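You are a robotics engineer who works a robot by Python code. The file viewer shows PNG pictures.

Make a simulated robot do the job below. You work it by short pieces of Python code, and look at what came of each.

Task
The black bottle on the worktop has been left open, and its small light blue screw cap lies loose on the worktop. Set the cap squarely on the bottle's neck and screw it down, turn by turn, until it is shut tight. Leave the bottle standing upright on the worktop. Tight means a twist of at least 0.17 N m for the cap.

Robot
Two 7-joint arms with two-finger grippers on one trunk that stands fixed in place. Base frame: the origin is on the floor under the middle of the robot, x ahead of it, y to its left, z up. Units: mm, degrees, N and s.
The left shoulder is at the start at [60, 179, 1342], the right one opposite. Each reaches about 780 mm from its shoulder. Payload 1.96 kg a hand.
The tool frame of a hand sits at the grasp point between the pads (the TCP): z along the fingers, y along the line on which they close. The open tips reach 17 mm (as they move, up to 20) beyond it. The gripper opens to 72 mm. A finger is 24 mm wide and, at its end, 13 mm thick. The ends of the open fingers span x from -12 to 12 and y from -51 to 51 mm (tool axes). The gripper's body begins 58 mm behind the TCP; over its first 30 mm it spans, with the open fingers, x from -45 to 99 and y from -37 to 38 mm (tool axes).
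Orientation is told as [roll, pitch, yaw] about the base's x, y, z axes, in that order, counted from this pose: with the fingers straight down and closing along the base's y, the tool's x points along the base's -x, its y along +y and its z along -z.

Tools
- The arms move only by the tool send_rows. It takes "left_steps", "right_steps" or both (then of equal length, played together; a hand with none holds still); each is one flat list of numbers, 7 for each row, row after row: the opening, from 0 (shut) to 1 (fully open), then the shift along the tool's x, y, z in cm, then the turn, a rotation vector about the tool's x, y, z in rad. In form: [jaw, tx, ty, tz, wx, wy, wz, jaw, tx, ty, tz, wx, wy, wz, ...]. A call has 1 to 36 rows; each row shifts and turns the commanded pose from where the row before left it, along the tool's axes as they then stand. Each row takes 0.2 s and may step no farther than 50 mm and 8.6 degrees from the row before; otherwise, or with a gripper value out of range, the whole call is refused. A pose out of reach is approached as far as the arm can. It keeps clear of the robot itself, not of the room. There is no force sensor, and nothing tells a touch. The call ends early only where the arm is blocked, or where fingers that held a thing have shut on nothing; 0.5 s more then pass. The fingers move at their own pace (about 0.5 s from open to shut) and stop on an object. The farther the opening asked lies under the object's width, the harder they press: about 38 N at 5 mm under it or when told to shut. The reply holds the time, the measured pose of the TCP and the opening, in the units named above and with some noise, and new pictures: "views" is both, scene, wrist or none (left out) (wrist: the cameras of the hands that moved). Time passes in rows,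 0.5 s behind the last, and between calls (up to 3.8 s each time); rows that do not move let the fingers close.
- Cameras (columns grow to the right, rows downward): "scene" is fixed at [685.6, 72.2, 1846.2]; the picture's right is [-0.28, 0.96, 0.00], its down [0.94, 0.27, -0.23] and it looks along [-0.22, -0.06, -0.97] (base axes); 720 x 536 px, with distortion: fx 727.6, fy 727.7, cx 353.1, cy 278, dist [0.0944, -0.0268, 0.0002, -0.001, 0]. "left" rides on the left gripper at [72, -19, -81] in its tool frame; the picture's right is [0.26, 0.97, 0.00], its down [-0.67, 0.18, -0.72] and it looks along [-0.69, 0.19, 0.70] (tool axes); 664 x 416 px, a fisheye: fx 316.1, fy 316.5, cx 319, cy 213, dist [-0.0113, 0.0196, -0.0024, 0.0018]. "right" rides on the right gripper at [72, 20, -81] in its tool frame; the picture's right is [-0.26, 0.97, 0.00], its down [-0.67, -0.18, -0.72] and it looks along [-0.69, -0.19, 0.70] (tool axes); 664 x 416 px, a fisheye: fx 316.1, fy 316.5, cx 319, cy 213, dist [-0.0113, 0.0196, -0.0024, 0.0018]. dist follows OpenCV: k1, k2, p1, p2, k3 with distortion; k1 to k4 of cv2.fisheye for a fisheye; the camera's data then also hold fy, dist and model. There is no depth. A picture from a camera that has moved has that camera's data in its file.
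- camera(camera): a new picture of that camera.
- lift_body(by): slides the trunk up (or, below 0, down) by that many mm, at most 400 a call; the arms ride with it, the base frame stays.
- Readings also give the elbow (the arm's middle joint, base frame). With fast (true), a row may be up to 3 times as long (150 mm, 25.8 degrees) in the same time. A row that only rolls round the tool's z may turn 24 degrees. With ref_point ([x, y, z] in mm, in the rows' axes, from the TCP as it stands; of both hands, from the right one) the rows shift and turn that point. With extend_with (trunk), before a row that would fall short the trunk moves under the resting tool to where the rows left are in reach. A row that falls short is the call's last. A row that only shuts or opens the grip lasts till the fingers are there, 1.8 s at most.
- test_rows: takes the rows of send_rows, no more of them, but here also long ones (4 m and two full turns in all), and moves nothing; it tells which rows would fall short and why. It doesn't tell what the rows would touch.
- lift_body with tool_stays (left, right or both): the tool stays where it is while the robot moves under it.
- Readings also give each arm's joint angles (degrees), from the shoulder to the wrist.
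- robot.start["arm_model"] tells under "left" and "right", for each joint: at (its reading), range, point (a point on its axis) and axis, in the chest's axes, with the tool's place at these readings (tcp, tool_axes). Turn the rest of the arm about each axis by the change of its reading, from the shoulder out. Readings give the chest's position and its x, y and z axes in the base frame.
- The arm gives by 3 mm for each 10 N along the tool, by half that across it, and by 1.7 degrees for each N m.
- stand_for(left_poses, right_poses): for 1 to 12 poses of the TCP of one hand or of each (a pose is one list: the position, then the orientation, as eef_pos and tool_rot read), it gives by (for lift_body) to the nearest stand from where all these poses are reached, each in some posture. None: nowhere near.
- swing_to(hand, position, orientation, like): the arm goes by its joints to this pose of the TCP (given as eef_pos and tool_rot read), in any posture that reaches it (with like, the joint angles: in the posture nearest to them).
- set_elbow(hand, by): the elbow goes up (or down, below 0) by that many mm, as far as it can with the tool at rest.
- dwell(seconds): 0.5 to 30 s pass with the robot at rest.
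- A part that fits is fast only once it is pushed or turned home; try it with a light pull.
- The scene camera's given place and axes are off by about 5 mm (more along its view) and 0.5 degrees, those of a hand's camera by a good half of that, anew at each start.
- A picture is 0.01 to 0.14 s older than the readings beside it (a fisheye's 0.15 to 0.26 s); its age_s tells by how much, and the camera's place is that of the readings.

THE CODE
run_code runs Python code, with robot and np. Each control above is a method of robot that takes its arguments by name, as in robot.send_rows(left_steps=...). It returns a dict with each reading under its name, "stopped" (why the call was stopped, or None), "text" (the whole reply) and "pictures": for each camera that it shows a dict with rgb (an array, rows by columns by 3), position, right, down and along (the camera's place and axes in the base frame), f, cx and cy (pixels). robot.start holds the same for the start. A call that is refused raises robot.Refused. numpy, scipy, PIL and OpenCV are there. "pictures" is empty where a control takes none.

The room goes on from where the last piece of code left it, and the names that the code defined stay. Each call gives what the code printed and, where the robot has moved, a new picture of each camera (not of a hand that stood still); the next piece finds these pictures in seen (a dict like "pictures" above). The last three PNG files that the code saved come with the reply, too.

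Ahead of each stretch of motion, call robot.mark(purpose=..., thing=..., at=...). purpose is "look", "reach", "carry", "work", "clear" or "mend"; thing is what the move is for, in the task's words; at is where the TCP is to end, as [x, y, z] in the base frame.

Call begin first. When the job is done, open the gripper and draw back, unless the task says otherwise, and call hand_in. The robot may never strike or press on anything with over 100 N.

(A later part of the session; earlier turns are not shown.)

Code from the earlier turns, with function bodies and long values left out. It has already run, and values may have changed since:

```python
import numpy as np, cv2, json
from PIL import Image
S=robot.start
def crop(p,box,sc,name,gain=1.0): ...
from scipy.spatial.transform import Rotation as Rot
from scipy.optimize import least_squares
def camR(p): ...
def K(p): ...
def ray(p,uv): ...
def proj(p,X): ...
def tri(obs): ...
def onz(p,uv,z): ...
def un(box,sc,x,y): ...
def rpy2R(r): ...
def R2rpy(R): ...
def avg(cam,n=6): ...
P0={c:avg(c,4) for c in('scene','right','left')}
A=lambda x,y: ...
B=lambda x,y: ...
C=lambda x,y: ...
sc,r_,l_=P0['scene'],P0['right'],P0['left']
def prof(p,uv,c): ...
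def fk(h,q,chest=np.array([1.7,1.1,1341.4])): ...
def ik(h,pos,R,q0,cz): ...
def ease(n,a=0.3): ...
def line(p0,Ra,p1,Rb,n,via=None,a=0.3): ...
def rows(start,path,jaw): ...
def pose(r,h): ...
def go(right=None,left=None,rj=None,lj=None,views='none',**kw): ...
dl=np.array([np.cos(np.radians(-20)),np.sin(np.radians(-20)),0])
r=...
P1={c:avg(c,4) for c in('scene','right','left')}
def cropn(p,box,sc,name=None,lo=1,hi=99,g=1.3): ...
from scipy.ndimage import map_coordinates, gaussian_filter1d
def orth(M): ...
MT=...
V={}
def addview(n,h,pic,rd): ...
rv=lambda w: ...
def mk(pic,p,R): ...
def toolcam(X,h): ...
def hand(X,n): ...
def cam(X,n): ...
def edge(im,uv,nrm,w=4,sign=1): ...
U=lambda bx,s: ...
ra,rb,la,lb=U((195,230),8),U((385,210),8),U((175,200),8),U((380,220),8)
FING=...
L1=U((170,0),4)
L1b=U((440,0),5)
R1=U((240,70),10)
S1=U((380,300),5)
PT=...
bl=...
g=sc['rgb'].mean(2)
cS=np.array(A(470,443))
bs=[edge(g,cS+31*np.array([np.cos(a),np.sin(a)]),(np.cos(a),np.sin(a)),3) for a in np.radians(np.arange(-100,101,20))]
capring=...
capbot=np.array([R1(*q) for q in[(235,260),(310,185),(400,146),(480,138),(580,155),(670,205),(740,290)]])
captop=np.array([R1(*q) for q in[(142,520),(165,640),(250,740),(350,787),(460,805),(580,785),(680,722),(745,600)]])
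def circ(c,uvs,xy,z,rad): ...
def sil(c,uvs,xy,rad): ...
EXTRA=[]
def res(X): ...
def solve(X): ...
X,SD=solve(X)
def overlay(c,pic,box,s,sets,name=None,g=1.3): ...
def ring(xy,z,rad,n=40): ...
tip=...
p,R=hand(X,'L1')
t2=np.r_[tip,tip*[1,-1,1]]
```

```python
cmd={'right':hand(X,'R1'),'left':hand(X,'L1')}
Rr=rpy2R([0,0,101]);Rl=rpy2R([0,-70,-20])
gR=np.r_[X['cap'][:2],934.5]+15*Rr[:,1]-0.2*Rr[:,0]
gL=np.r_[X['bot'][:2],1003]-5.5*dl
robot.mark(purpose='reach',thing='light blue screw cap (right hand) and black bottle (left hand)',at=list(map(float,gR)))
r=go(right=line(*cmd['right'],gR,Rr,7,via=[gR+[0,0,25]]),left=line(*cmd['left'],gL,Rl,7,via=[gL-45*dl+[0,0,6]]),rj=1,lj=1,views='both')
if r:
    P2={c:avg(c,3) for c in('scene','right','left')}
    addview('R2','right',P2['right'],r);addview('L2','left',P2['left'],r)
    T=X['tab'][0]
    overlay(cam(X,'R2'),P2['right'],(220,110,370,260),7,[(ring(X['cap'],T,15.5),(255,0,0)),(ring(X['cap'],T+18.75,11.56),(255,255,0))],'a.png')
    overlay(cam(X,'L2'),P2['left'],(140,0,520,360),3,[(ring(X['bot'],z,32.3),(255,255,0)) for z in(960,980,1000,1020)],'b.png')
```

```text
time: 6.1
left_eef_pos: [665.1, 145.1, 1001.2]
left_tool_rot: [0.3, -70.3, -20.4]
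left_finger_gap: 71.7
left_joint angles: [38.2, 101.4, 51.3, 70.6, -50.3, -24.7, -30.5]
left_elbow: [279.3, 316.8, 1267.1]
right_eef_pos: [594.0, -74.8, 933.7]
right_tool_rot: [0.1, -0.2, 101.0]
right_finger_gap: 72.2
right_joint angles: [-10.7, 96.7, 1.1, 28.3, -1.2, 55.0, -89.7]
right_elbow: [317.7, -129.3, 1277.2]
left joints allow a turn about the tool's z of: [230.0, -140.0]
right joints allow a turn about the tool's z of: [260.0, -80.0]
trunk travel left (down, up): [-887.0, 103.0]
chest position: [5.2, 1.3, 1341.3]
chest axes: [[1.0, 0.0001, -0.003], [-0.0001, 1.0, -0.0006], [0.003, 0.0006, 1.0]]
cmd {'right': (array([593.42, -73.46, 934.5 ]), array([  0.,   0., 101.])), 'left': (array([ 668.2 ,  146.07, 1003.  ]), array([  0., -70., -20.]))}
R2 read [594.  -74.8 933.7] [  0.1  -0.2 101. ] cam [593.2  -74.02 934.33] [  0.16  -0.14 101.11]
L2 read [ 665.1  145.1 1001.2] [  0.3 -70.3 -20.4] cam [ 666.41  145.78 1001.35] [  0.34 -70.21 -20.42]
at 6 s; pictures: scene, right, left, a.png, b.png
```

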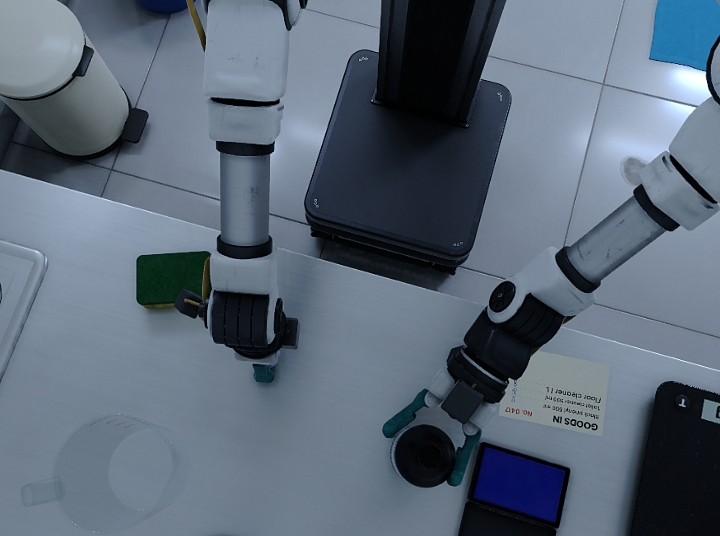

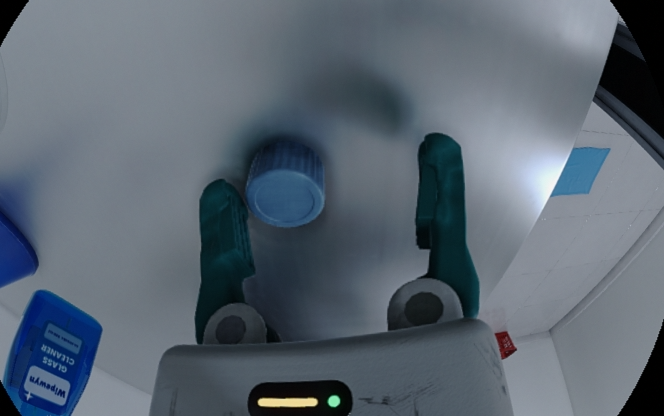

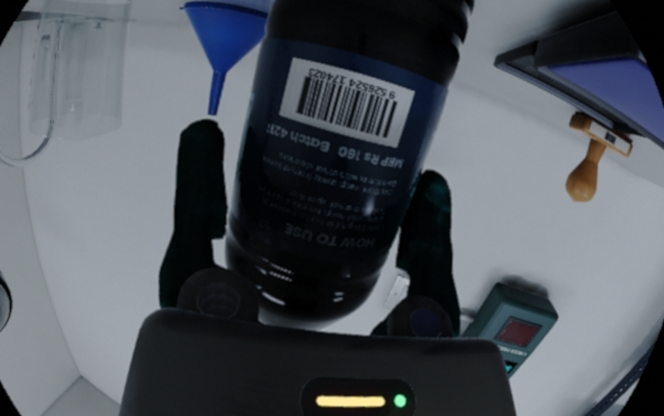

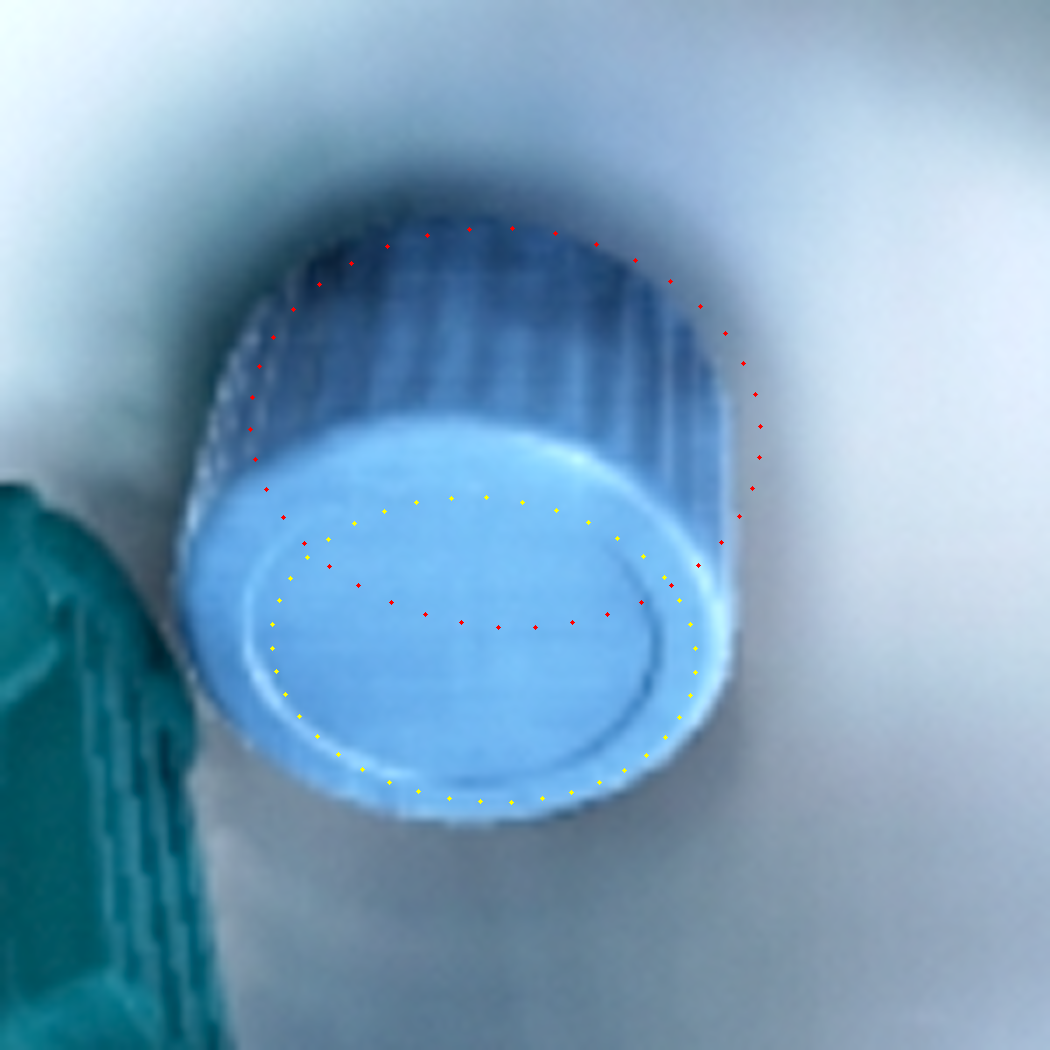

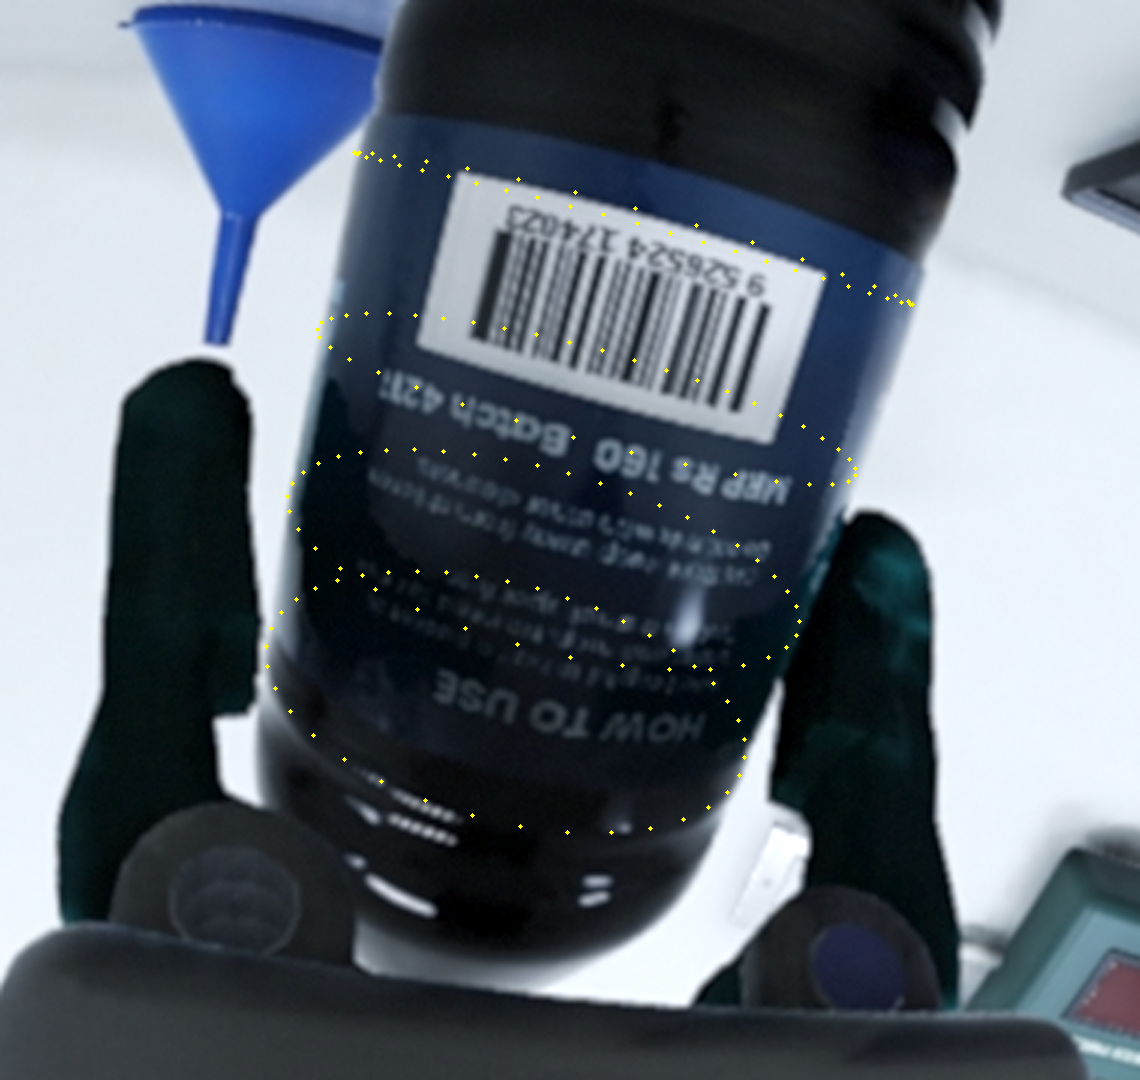

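```python
R2=U((220,110),7);L2=U((140,0),3)
ring2=np.array([R2(*q) for q in[(247,630),(275,545),(320,510),(610,550),(648,605),(657,660),(625,725),(560,768),(480,782),(390,772),(320,745),(265,690)]])
bot2=np.array([R2(*q) for q in[(235,350),(300,275),(380,230),(470,217),(560,235),(640,280),(705,350)]])
top2=np.array([R2(*q) for q in[(177,600),(200,690),(280,770),(370,810),(470,826),(580,808),(670,760),(728,670)]])
PT['b1'].append(('L2',L2(458,172)));PT['b2'].append(('L2',L2(416,344)));PT['b3'].append(('L2',L2(827,273)));PT['b4'].append(('L2',L2(772,444)));PT['knob'].append(('L2',(581,186)))
X['vR2']=np.zeros(6);X['vL2']=np.zeros(6)
g=P2['left']['rgb'].mean(2)
bl2=[edge(g,L2(*q),(-.98,-.2),3) for q in[(355,160),(342,225),(305,410),(290,500),(277,590)]]+[edge(g,L2(*q),(.96,.28),3) for q in[(912,305),(890,370),(868,440)]]
def e2(X,Cm):
    cx,cy,ch,cr,cr2=X['cap'];T=X['tab'][0];xy=X['cap'][:2]
    p,R=hand(X,'R1');w,d,e,b,a,c=X['f'];Z=U((0,20),8)
    return {'capr2':np.r_[circ(Cm['R2'],ring2,xy,T+ch,cr2),circ(Cm['R2'],bot2,xy,T,cr),circ(Cm['R2'],top2,xy,T+ch-.7,cr)]/.3,
            'bl2':sil(Cm['L2'],bl2,X['bot'][:2],X['bot'][2])/.4,
            'rfL':(proj(Cm['L1'],p+np.array([[w,-d,e],[-b,-a,c]])@R.T)-[Z(133,512),Z(135,862)]).ravel()/1.5,
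            'rfS':(proj(Cm['S'],p+R@[0,-44.5,5])[0,:1]-U((230,330),12)(389,470)[0])/.5}
EXTRA.append(e2)
X,SD=solve(X)
for k in X:print(k,X[k],SD[k])
for k,v in res(X).items():
    if np.abs(v).max()>1.5 or k in('rfL','rfS'):print('  ',k,v)
p,R=hand(X,'R2');print(p,'cap in tool',R.T@(np.r_[X['cap'][:2],X['tab'][0]]-p))
p,R=hand(X,'L2');print(p,'bottle in tool',R.T@(np.r_[X['bot'][:2],p[2]-3]-p))
```

```text
ms [ 3.54 -4.04 -2.52 -0.18 -0.1   0.22] [3.01 2.52 2.28 0.2  0.16 0.16]
mright [ 5.04 -1.15 -2.13 -0.41 -0.15 -0.04] [0.76 0.35 0.93 0.16 0.13 0.11]
mleft [-1.42  0.14 -1.58 -0.26 -0.11  0.02] [0.68 0.32 0.91 0.15 0.13 0.1 ]
f [  7.43  28.65 -23.05   8.95  24.86 -51.7 ] [0.12 0.27 1.05 0.43 0.3  0.95]
tab [911.71] [1.37]
cap [609.11 -70.48  18.59  15.61  11.51] [0.56 0.59 0.39 0.16 0.13]
bot [ 674.22  144.45   32.48 1090.29] [0.79 0.53 0.19 1.17]
vR0 [ 0.42  0.22  0.08  0.   -0.07 -0.02] [0.69 0.64 0.66 0.1  0.12 0.11]
vL0 [ 0.1  -0.16  0.4   0.02 -0.07  0.03] [0.66 0.64 0.68 0.1  0.12 0.1 ]
vR1 [ 0.57 -0.02 -0.64  0.03  0.    0.  ] [0.54 0.47 0.57 0.12 0.12 0.12]
vL1 [ 0.29  0.58 -1.13  0.   -0.01  0.13] [0.54 0.49 0.54 0.1  0.12 0.11]
p1 [512.09 221.97 911.98] [0.96 0.94 1.39]
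p2 [601.   229.81 912.  ] [1.03 0.96 1.39]
p3 [500.83 348.89 912.04] [1.13 1.25 1.4 ]
p4 [589.42 357.24 912.06] [1.19 1.26 1.4 ]
knob [825.62 347.27 974.1 ] [2.12 1.66 1.15]
b1 [643.45 132.18 960.65] [1.21 0.65 0.88]
b2 [645.32 131.4  977.05] [1.06 0.63 0.88]
b3 [646.57 165.15 960.62] [1.44 0.55 0.88]
b4 [647.54 165.08 976.84] [1.28 0.56 0.88]
vR2 [-1.07 -0.14  0.48  0.    0.02 -0.  ] [0.55 0.52 0.58 0.12 0.12 0.12]
vL2 [-0.62 -0.33  0.28 -0.03  0.03 -0.1 ] [0.61 0.48 0.53 0.11 0.12 0.12]
   mright [ 2.52 -0.58 -1.06 -1.64 -0.61 -0.15]
   vL1 [ 0.41  0.83 -1.61  0.01 -0.11  1.05]
   vR2 [-1.53 -0.2   0.68  0.02  0.13 -0.  ]
   b1 [ 1.   -0.17  1.33  1.59  2.84  0.8  -1.63 -0.7 ]
   b2 [ 1.21  0.71  0.78  0.19  2.9   0.13 -1.57 -0.28]
   capr [-0.56  1.92 -0.38  0.53 -0.05  0.37  1.1   0.02  0.26  0.87 -0.52 -0.42 -0.14 -0.08  0.37  0.59  0.85 -0.01  0.5   0.57 -0.3  -0.22 -0.02 -0.22 -0.85]
   bl [-0.72  0.48 -0.4  -0.94 -1.53 -2.07 -2.36 -0.74  0.63 -0.21  0.53  0.61 -0.01 -0.58 -0.05 -0.33]
   sf [1.52 0.57 1.8  0.35]
   bl2 [ 1.4   1.01  1.41  1.2   1.05 -0.9  -0.52 -1.78]
   rfL [ 0.24  1.01  0.23 -0.14]
   rfS [0.29]
[592.53 -74.55 934.49] cap in tool [ -0.75 -17.1   22.74]
[ 665.14  145.11 1001.55] bottle in tool [-0.14  2.49  9.25]
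at 6 s; pictures: none, as the robot has not moved
```

```python
pR,RR=cmd['right'];pL,RL=cmd['left']
gR=pR+RR@[-0.7,0,0.8];gL=pL+RL@[-1,1.5,3.5]
r=go(right=line(pR,RR,gR,RR,2)+[(gR,RR)]*5,left=line(pL,RL,gL,RL,2)+[(gL,RL)]*5,rj=[.9,.78,.66,.55,.45,.3,.3],lj=[1,1,1,.9,.8,.7,.7],views='both')
if r:
    P3={c:avg(c,3) for c in('scene','right','left')}
    addview('R3','right',P3['right'],r);addview('L3','left',P3['left'],r)
    overlay(toolcam(X,'right'),P3['right'],(255,105,405,255),7,[(ring([0,0],22,15.6),(255,0,0)),(ring([0,0],3.4,11.5),(255,255,0))],'a.png')
    overlay(cam(X,'L3'),P3['left'],(140,0,520,360),3,[(ring(X['bot'],z,32.4),(255,255,0)) for z in(960,980,1000,1020)],'b.png')
    overlay(cam(X,'S'),P3['scene'],(375,370,505,500),7,[(ring(X['bot'],1090.3,12.9),(255,255,0))],'c.png')
```

```text
time: 9.7
left_eef_pos: [670.2, 145.2, 1001.0]
left_tool_rot: [-0.1, -70.2, -19.9]
left_finger_gap: 69.5
left_joint angles: [37.4, 101.8, 51.8, 69.0, -51.1, -23.8, -29.5]
left_elbow: [285.1, 313.5, 1267.9]
right_eef_pos: [594.7, -73.3, 933.7]
right_tool_rot: [-0.5, 0.1, 100.9]
right_finger_gap: 30.4
right_joint angles: [-10.8, 96.1, 1.1, 29.6, -1.3, 53.8, -89.5]
right_elbow: [322.6, -128.7, 1278.2]
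left joints allow a turn about the tool's z of: [240.0, -140.0]
right joints allow a turn about the tool's z of: [0.0, 0.0]
trunk travel left (down, up): [-887.0, 103.0]
chest position: [5.4, 1.4, 1341.4]
chest axes: [[1.0, 0.0, -0.0031], [0.0, 1.0, -0.0007], [0.0031, 0.0007, 1.0]]
cmd {'right': (array([593.28, -72.77, 933.7 ]), array([  0.,   0., 101.])), 'left': (array([ 672.13,  146.24, 1002.74]), array([  0., -70., -20.]))}
R3 read [594.7 -73.3 933.7] [ -0.5   0.1 100.9] cam [593.33 -72.97 933.44] [ -0.34  -0.09 100.94]
L3 read [ 670.2  145.2 1001. ] [ -0.1 -70.2 -19.9] cam [ 670.57  145.21 1000.1 ] [ -0.11 -70.2  -19.92]
at 10 s; pictures: scene, right, left, a.png, b.png, c.png
```

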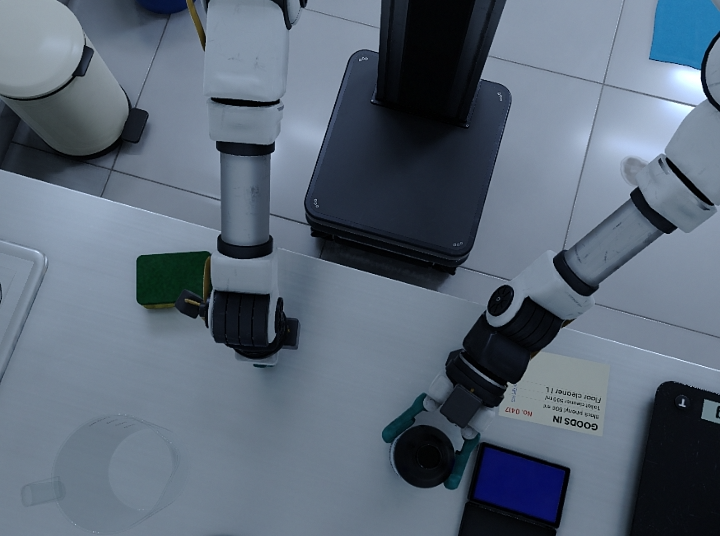

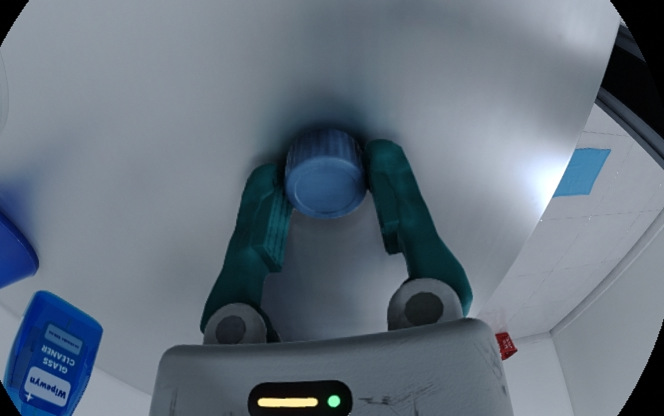

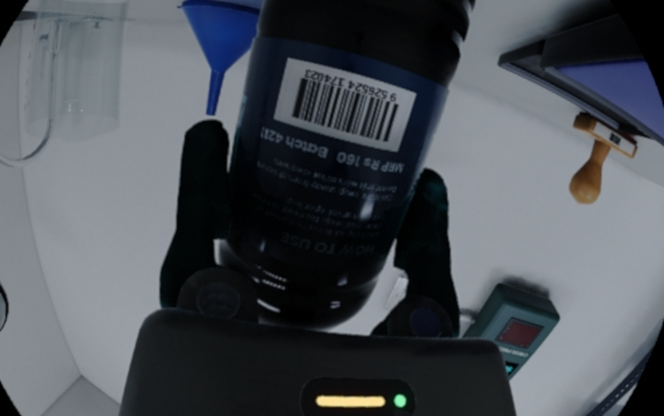

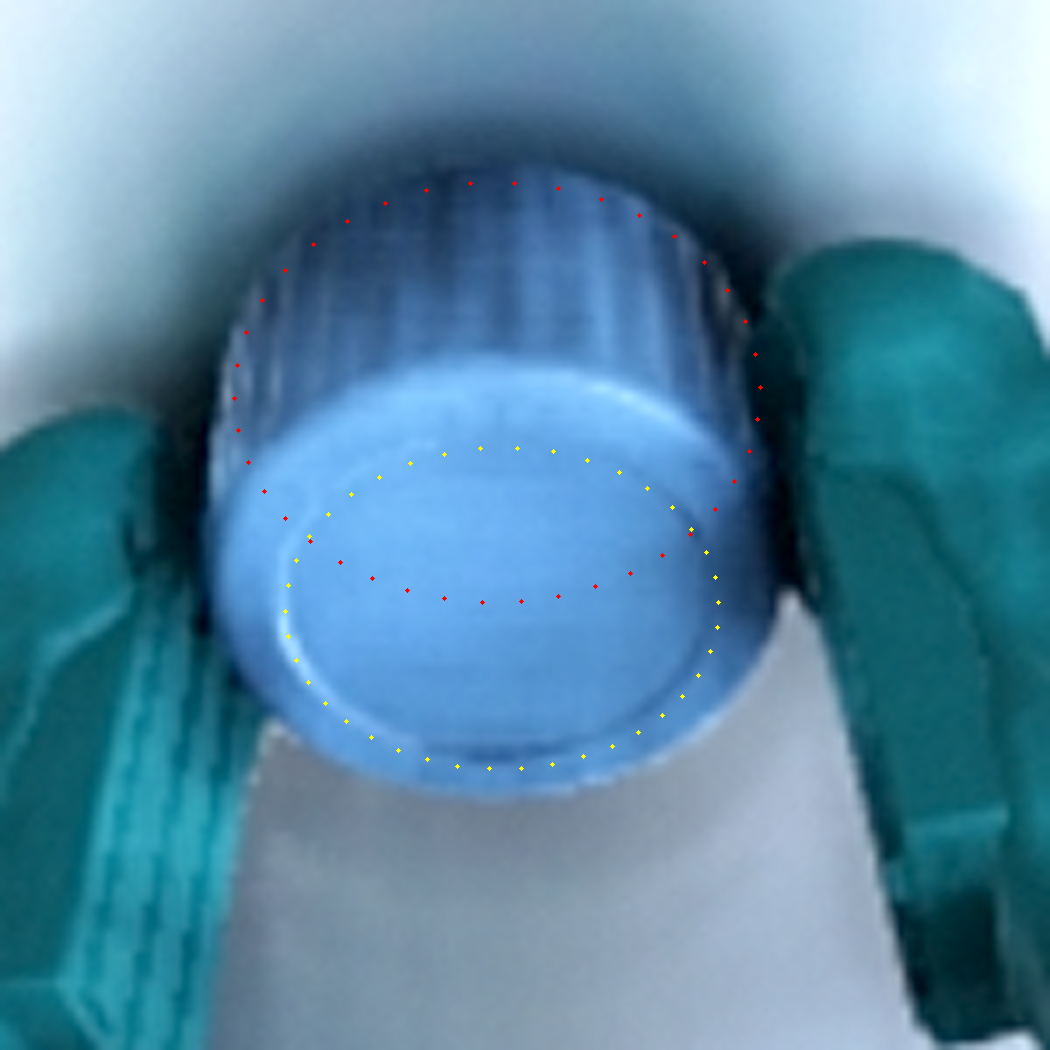

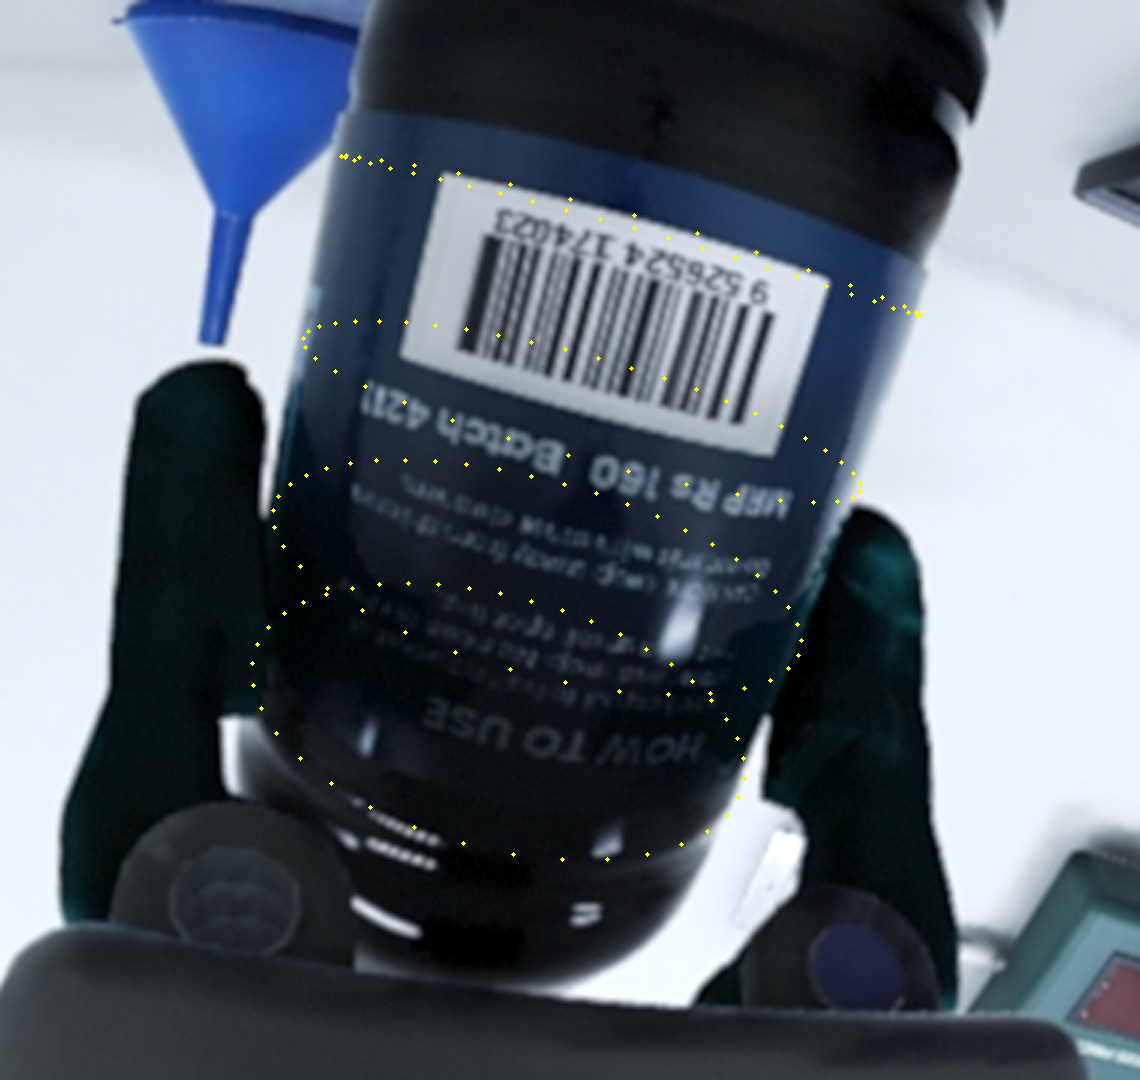

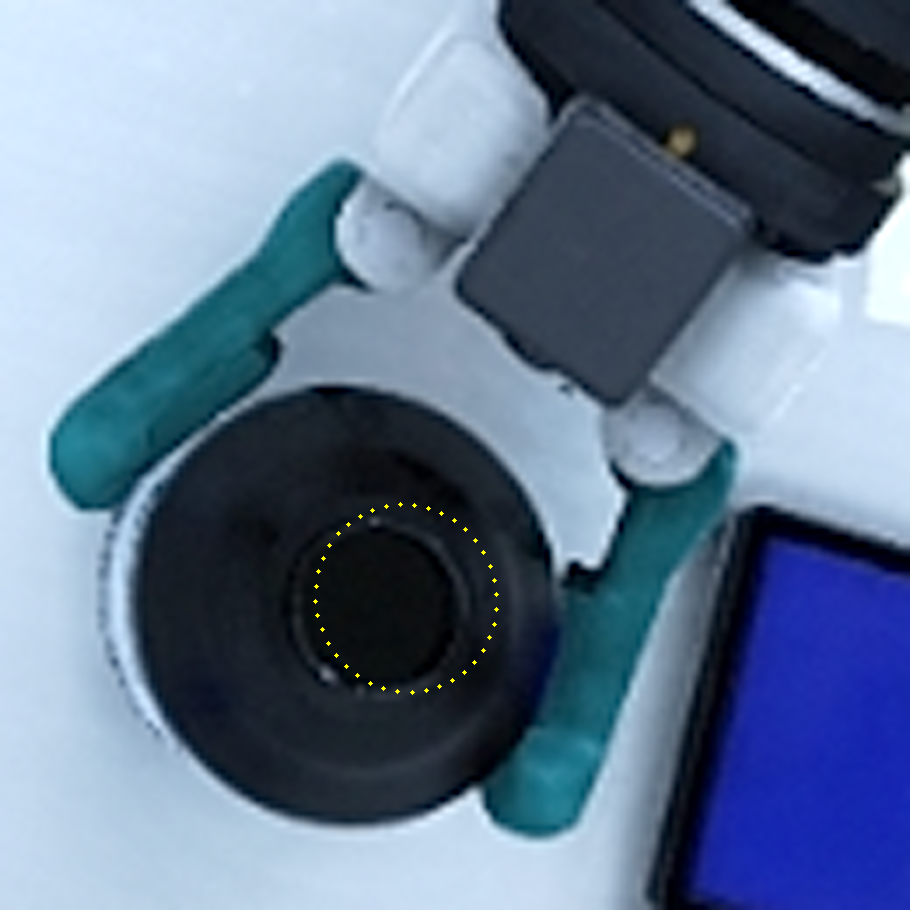

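```python
def fitcirc(c,pic,xy,z,rad,angs,w=3,sign=1,fix=False):
    g=pic['rgb'].mean(2);xy=np.array(xy[:2],float);rr=rad
    for it in range(3):
        E=[]
        for a in np.radians(angs):
            d=np.array([np.cos(a),np.sin(a)]);u,u2=proj(c,[[*(xy+rr*d),z],[*(xy+(rr+1)*d),z]]);n=(u2-u)/np.linalg.norm(u2-u)
            E.append(edge(g,u,n,w,sign))
        s=least_squares(lambda v:circ(c,E,v[:2],z,rad if fix else v[2]),[*xy,rr],loss='soft_l1',f_scale=.3);xy=s.x[:2];rr=s.x[2]
    return s.x,np.std(s.fun)
cS_=cam(X,'S')
for nm,pic in(('0',P0['scene']),('3',P3['scene'])):
    print(nm,'shoulder',fitcirc(cS_,pic,[674,143],1030,32.8,list(range(-30,50,10))+list(range(130,230,10))),'mouth',fitcirc(cS_,pic,[675,143],1090,11.5,range(0,360,15)))
def oncyl(c,uv,xy,rad):
    o,d=ray(c,uv);q=o[:2]-xy;a=d[:2]@d[:2];b=q@d[:2];t=(-b-np.sqrt(b*b-a*(q@q-rad*rad)))/a;return o+t*d
BC=np.array([oncyl(cam(X,'L2'),PT[k][-1][1],X['bot'][:2],32.5) for k in('b1','b2','b3','b4')])-np.r_[X['bot'][:2],X['tab'][0]]
HB=X['bot'][3]-X['tab'][0]
def botpose(c,uvs,neckxy,x0):
    def f(v):
        R=rv(v[3:]);return np.r_[(proj(c,v[:3]+BC@R.T)-uvs).ravel()/.5,((v[:3]+R@[0,0,HB])[:2]-neckxy)/.7]
    s=least_squares(f,x0);R=rv(s.x[3:]);return s.x[:3],np.degrees(R[:2,2]),s.x[5],s.fun
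nk=fitcirc(cS_,P3['scene'],[675,143],1090,11.5,range(0,360,15))[0][:2]
BU3=np.array([L2(444,172),L2(400,354),L2(831,280),L2(773,458)])
print(botpose(cam(X,'L3'),BU3,nk,[674,144,912,0,0,0]))
print('edge',onz(cS_,(300,253),912),onz(cS_,(500,309),912))
```

```text
0 shoulder (array([674.25, 144.98,  32.8 ]), np.float64(0.05819242494832079)) mouth (array([674.1 , 144.33,  11.06]), np.float64(0.3112271283506514))
3 shoulder (array([676.48, 141.91,  32.77]), np.float64(0.09943663139998818)) mouth (array([676.64, 141.22,  11.08]), np.float64(0.12097354504675281))
(array([673.78, 143.71, 910.7 ]), array([ 0.93, -0.64]), np.float64(-4.248961632729984), array([ 0.36, -0.4 , -0.41,  0.41,  0.44,  0.63, -0.58, -0.69,  0.06,  0.72]))
edge [468.11 -70.48 912.  ] [469.2  201.01 912.  ]
at 10 s; pictures: none, as the robot has not moved
```

```python
W=np.array([546,-30.]);yawL=-40;dW=np.array([np.cos(np.radians(yawL)),np.sin(np.radians(yawL)),0])
pL,RL=cmd['left'];pR,RR=cmd['right']
eL=np.r_[W,pL[2]-.7]-4*dW
eR=np.array([553,-88,1138.])
n=18
pathL=line(pL,RL,eL,rpy2R([0,-70,yawL]),n,via=[pL+[0,0,30],pL+[0,0,38],eL+[0,0,38],eL+[0,0,25]],a=.35)
pathR=line(pR,RR,eR,rpy2R([0,0,165]),13,via=[pR+[-5,0,70]]);pathR+=[pathR[-1]]*(n-13)
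for a,b in zip(pathL,pathR):print(a[0],b[0])
robot.mark(purpose='carry',thing='black bottle (left hand) and light blue screw cap (right hand)',at=list(map(float,eL)))
r=go(right=pathR,left=pathL,rj=.3,lj=.7,views='both')
if r:
    P4={c:avg(c,3) for c in('scene','right','left')}
    addview('R4','right',P4['right'],r);addview('L4','left',P4['left'],r)
    overlay(cam(X,'R4'),P4['right'],(200,90,520,330),4,[(ring(W,1090.3,12.9),(255,0,0))],'a.png')
    overlay(cam(X,'L4'),P4['left'],(140,0,520,360),3,[(ring(W,z,32.4),(255,255,0)) for z in(960,980,1000,1020)],'b.png')
    overlay(cam(X,'S'),P4['scene'],(235,235,365,365),7,[(ring(W,1090.3,12.9),(255,255,0))],'c.png')
```

```text
[ 672.13  146.23 1004.11] [593.08 -72.77 936.47]
[ 672.07  146.16 1007.92] [592.36 -72.86 944.61]
[ 671.54  145.45 1013.38] [590.95 -73.15 957.45]
[ 669.46  142.65 1019.46] [588.77 -73.76 973.57]
[ 664.25  135.65 1025.17] [585.98 -74.67 991.12]
[ 654.84  123.   1029.77] [ 582.61  -75.87 1009.92]
[ 641.5   105.07 1032.87] [ 578.67  -77.36 1029.94]
[ 625.29   83.27 1034.5 ] [ 574.13  -79.15 1051.21]
[ 607.53   59.4  1034.74] [ 569.02  -81.22 1073.71]
[ 589.77   35.53 1033.62] [ 563.4   -83.56 1097.13]
[ 573.56   13.74 1031.2 ] [ 558.14  -85.79 1118.14]
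[ 560.22   -4.2  1027.47] [ 554.37  -87.41 1132.76]
[ 550.81  -16.84 1022.54] [ 553.  -88. 1138.]
[ 545.6   -23.84 1016.9 ] [ 553.  -88. 1138.]
[ 543.52  -26.65 1011.26] [ 553.  -88. 1138.]
[ 542.99  -27.35 1006.44] [ 553.  -88. 1138.]
[ 542.94  -27.43 1003.19] [ 553.  -88. 1138.]
[ 542.94  -27.43 1002.04] [ 553.  -88. 1138.]
time: 14.1
left_eef_pos: [539.3, -27.7, 1000.0]
left_tool_rot: [0.5, -70.0, -40.6]
left_finger_gap: 69.5
left_joint angles: [30.9, 97.8, 46.7, 94.4, -43.6, -34.9, -44.1]
left_elbow: [302.3, 294.7, 1282.0]
right_eef_pos: [554.5, -88.3, 1138.8]
right_tool_rot: [-0.1, -0.1, 164.8]
right_finger_gap: 30.4
right_joint angles: [-2.4, 50.3, 12.0, 77.3, -11.4, 53.4, -147.9]
right_elbow: [289.0, -164.4, 1489.9]
left joints allow a turn about the tool's z of: [220.0, -110.0]
right joints allow a turn about the tool's z of: [340.0, -30.0]
trunk travel left (down, up): [-887.0, 103.0]
chest position: [2.9, -0.1, 1340.1]
chest axes: [[1.0, 0.0, -0.0028], [0.0, 1.0, -0.0001], [0.0028, 0.0001, 1.0]]
cmd {'right': (array([ 553.,  -88., 1138.]), array([  0.,   0., 165.])), 'left': (array([ 542.94,  -27.43, 1002.04]), array([ -0., -70., -40.]))}
R4 read [ 554.5  -88.3 1138.8] [ -0.1  -0.1 164.8] cam [ 554.18  -89.09 1138.9 ] [ -0.    -0.08 164.9 ]
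L4 read [ 539.3  -27.7 1000. ] [  0.5 -70.  -40.6] cam [ 540.29  -26.78 1000.52] [  0.68 -69.99 -40.8 ]
at 14 s; pictures: scene, right, left, a.png, b.png, c.png
```

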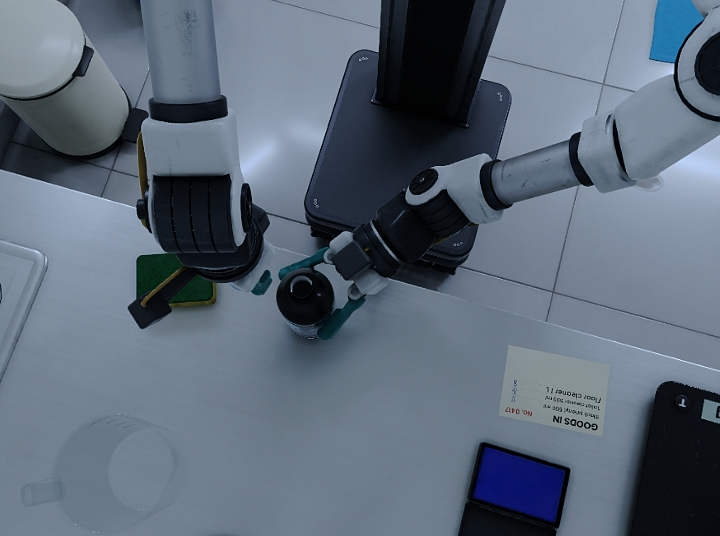

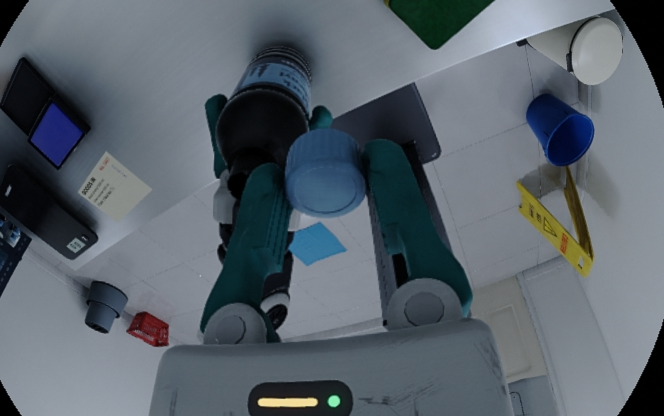

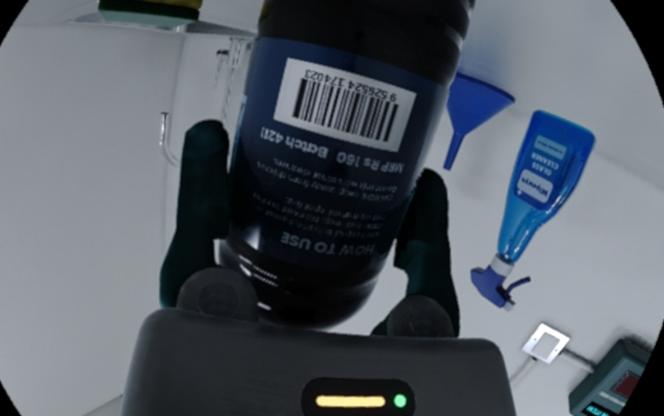

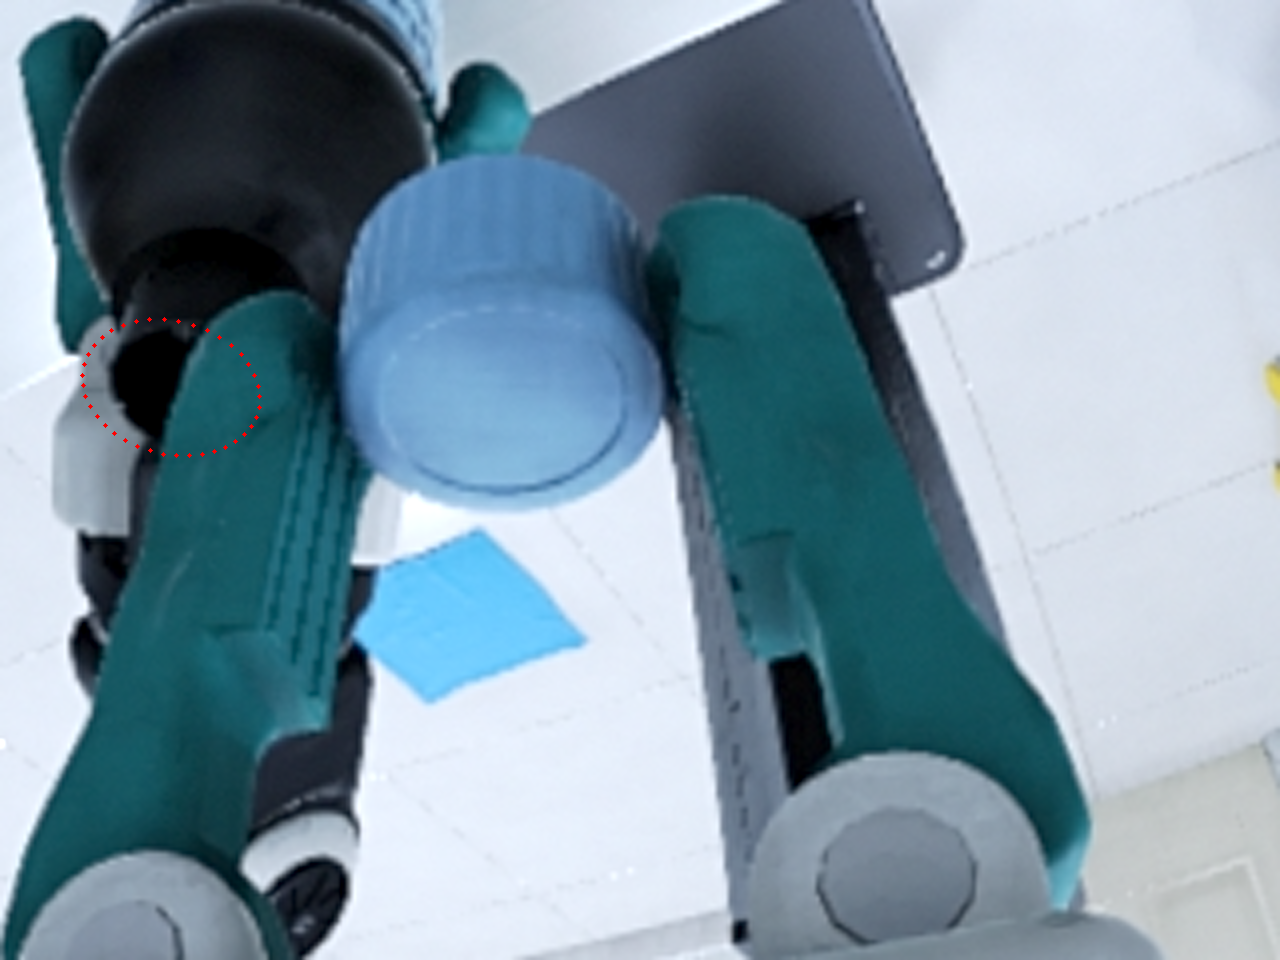

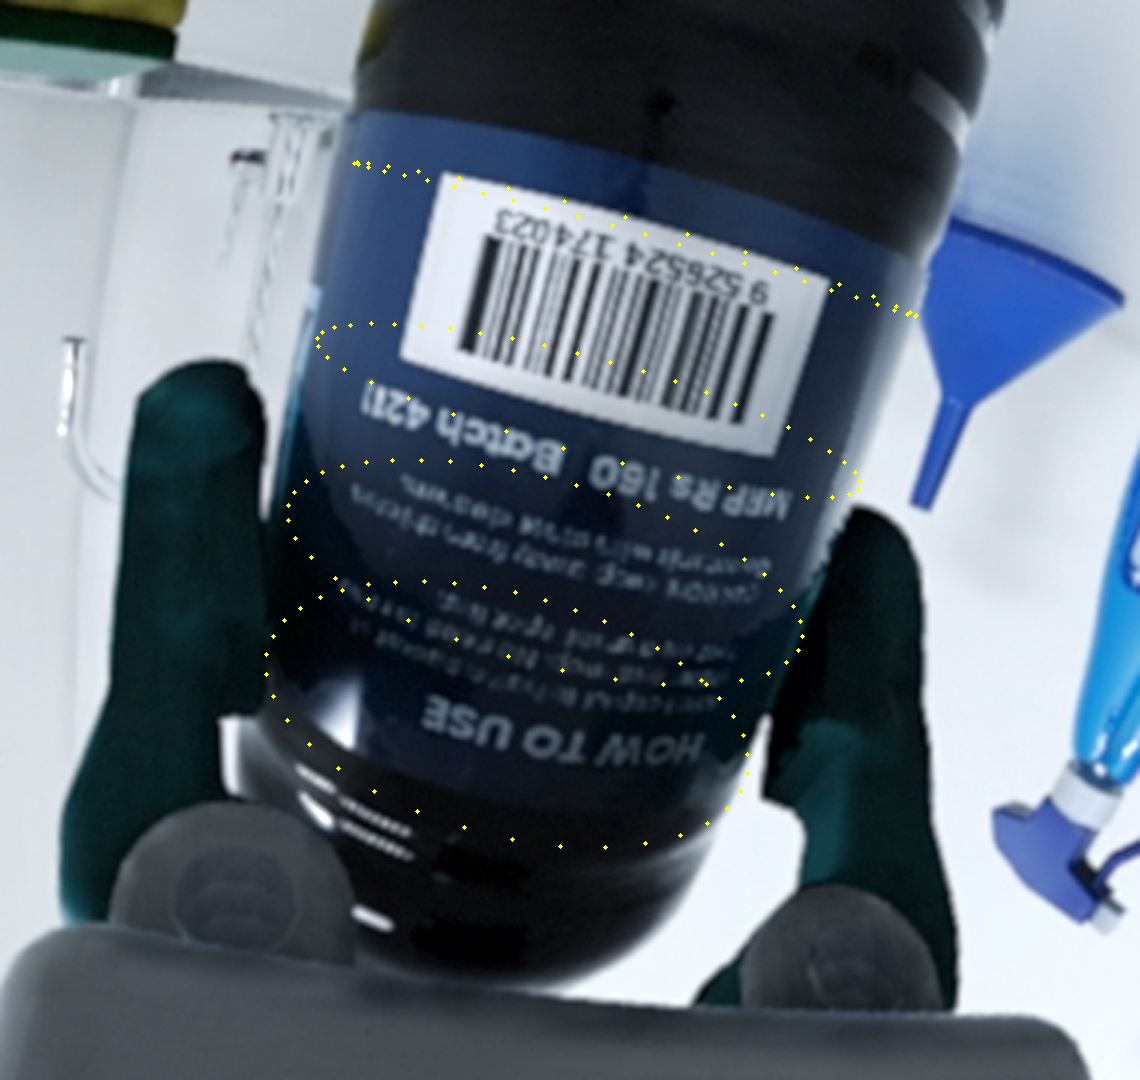

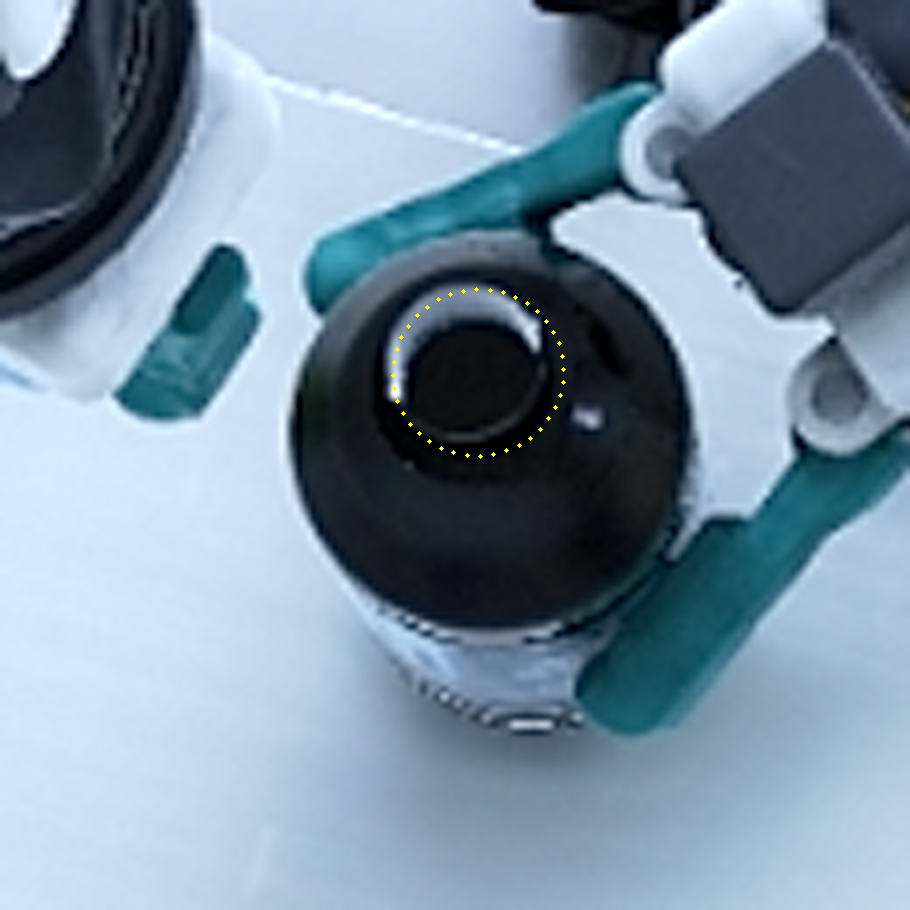

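```python
c4=cam(X,'R4')
overlay(c4,P4['right'],(205,35,335,210),6,[(ring([544.5,-31],912,30),(255,0,0)),(ring([544.5,-31.5],1030,32.6),(255,255,0)),(ring([544.5,-32],1090.3,12.5),(0,255,0))],'a.png',g=2)
overlay(c4,P4['right'],(65,140,165,230),9,[(np.array([X[k] for k in('p1','p2','p3','p4')]),(255,0,0))],'b.png')
overlay(cS_,P4['scene'],(280,265,325,315),20,[(ring([544.5,-32],1090.3,12.5),(255,255,0))],'c.png',g=2.2)
print('shoulder',fitcirc(cS_,P4['scene'],[545,-31],1032,32.8,list(range(100,150,10))+list(range(255,310,10))))
print(botpose(cam(X,'L4'),BU3,np.array([544.5,-32]),[545,-30,912,0,0,-24]))
```

```text
shoulder (array([543.66, -32.77,  32.85]), np.float64(0.2815585426222137))
(array([543.18, -29.12, 910.58]), array([ 0.44, -0.88]), np.float64(-22.674322633304804), array([ 0.11,  0.05, -0.18,  0.07,  0.35,  0.18, -0.32, -0.32,  0.05,  0.2 ]))
at 14 s; pictures: a.png, b.png, c.png
```

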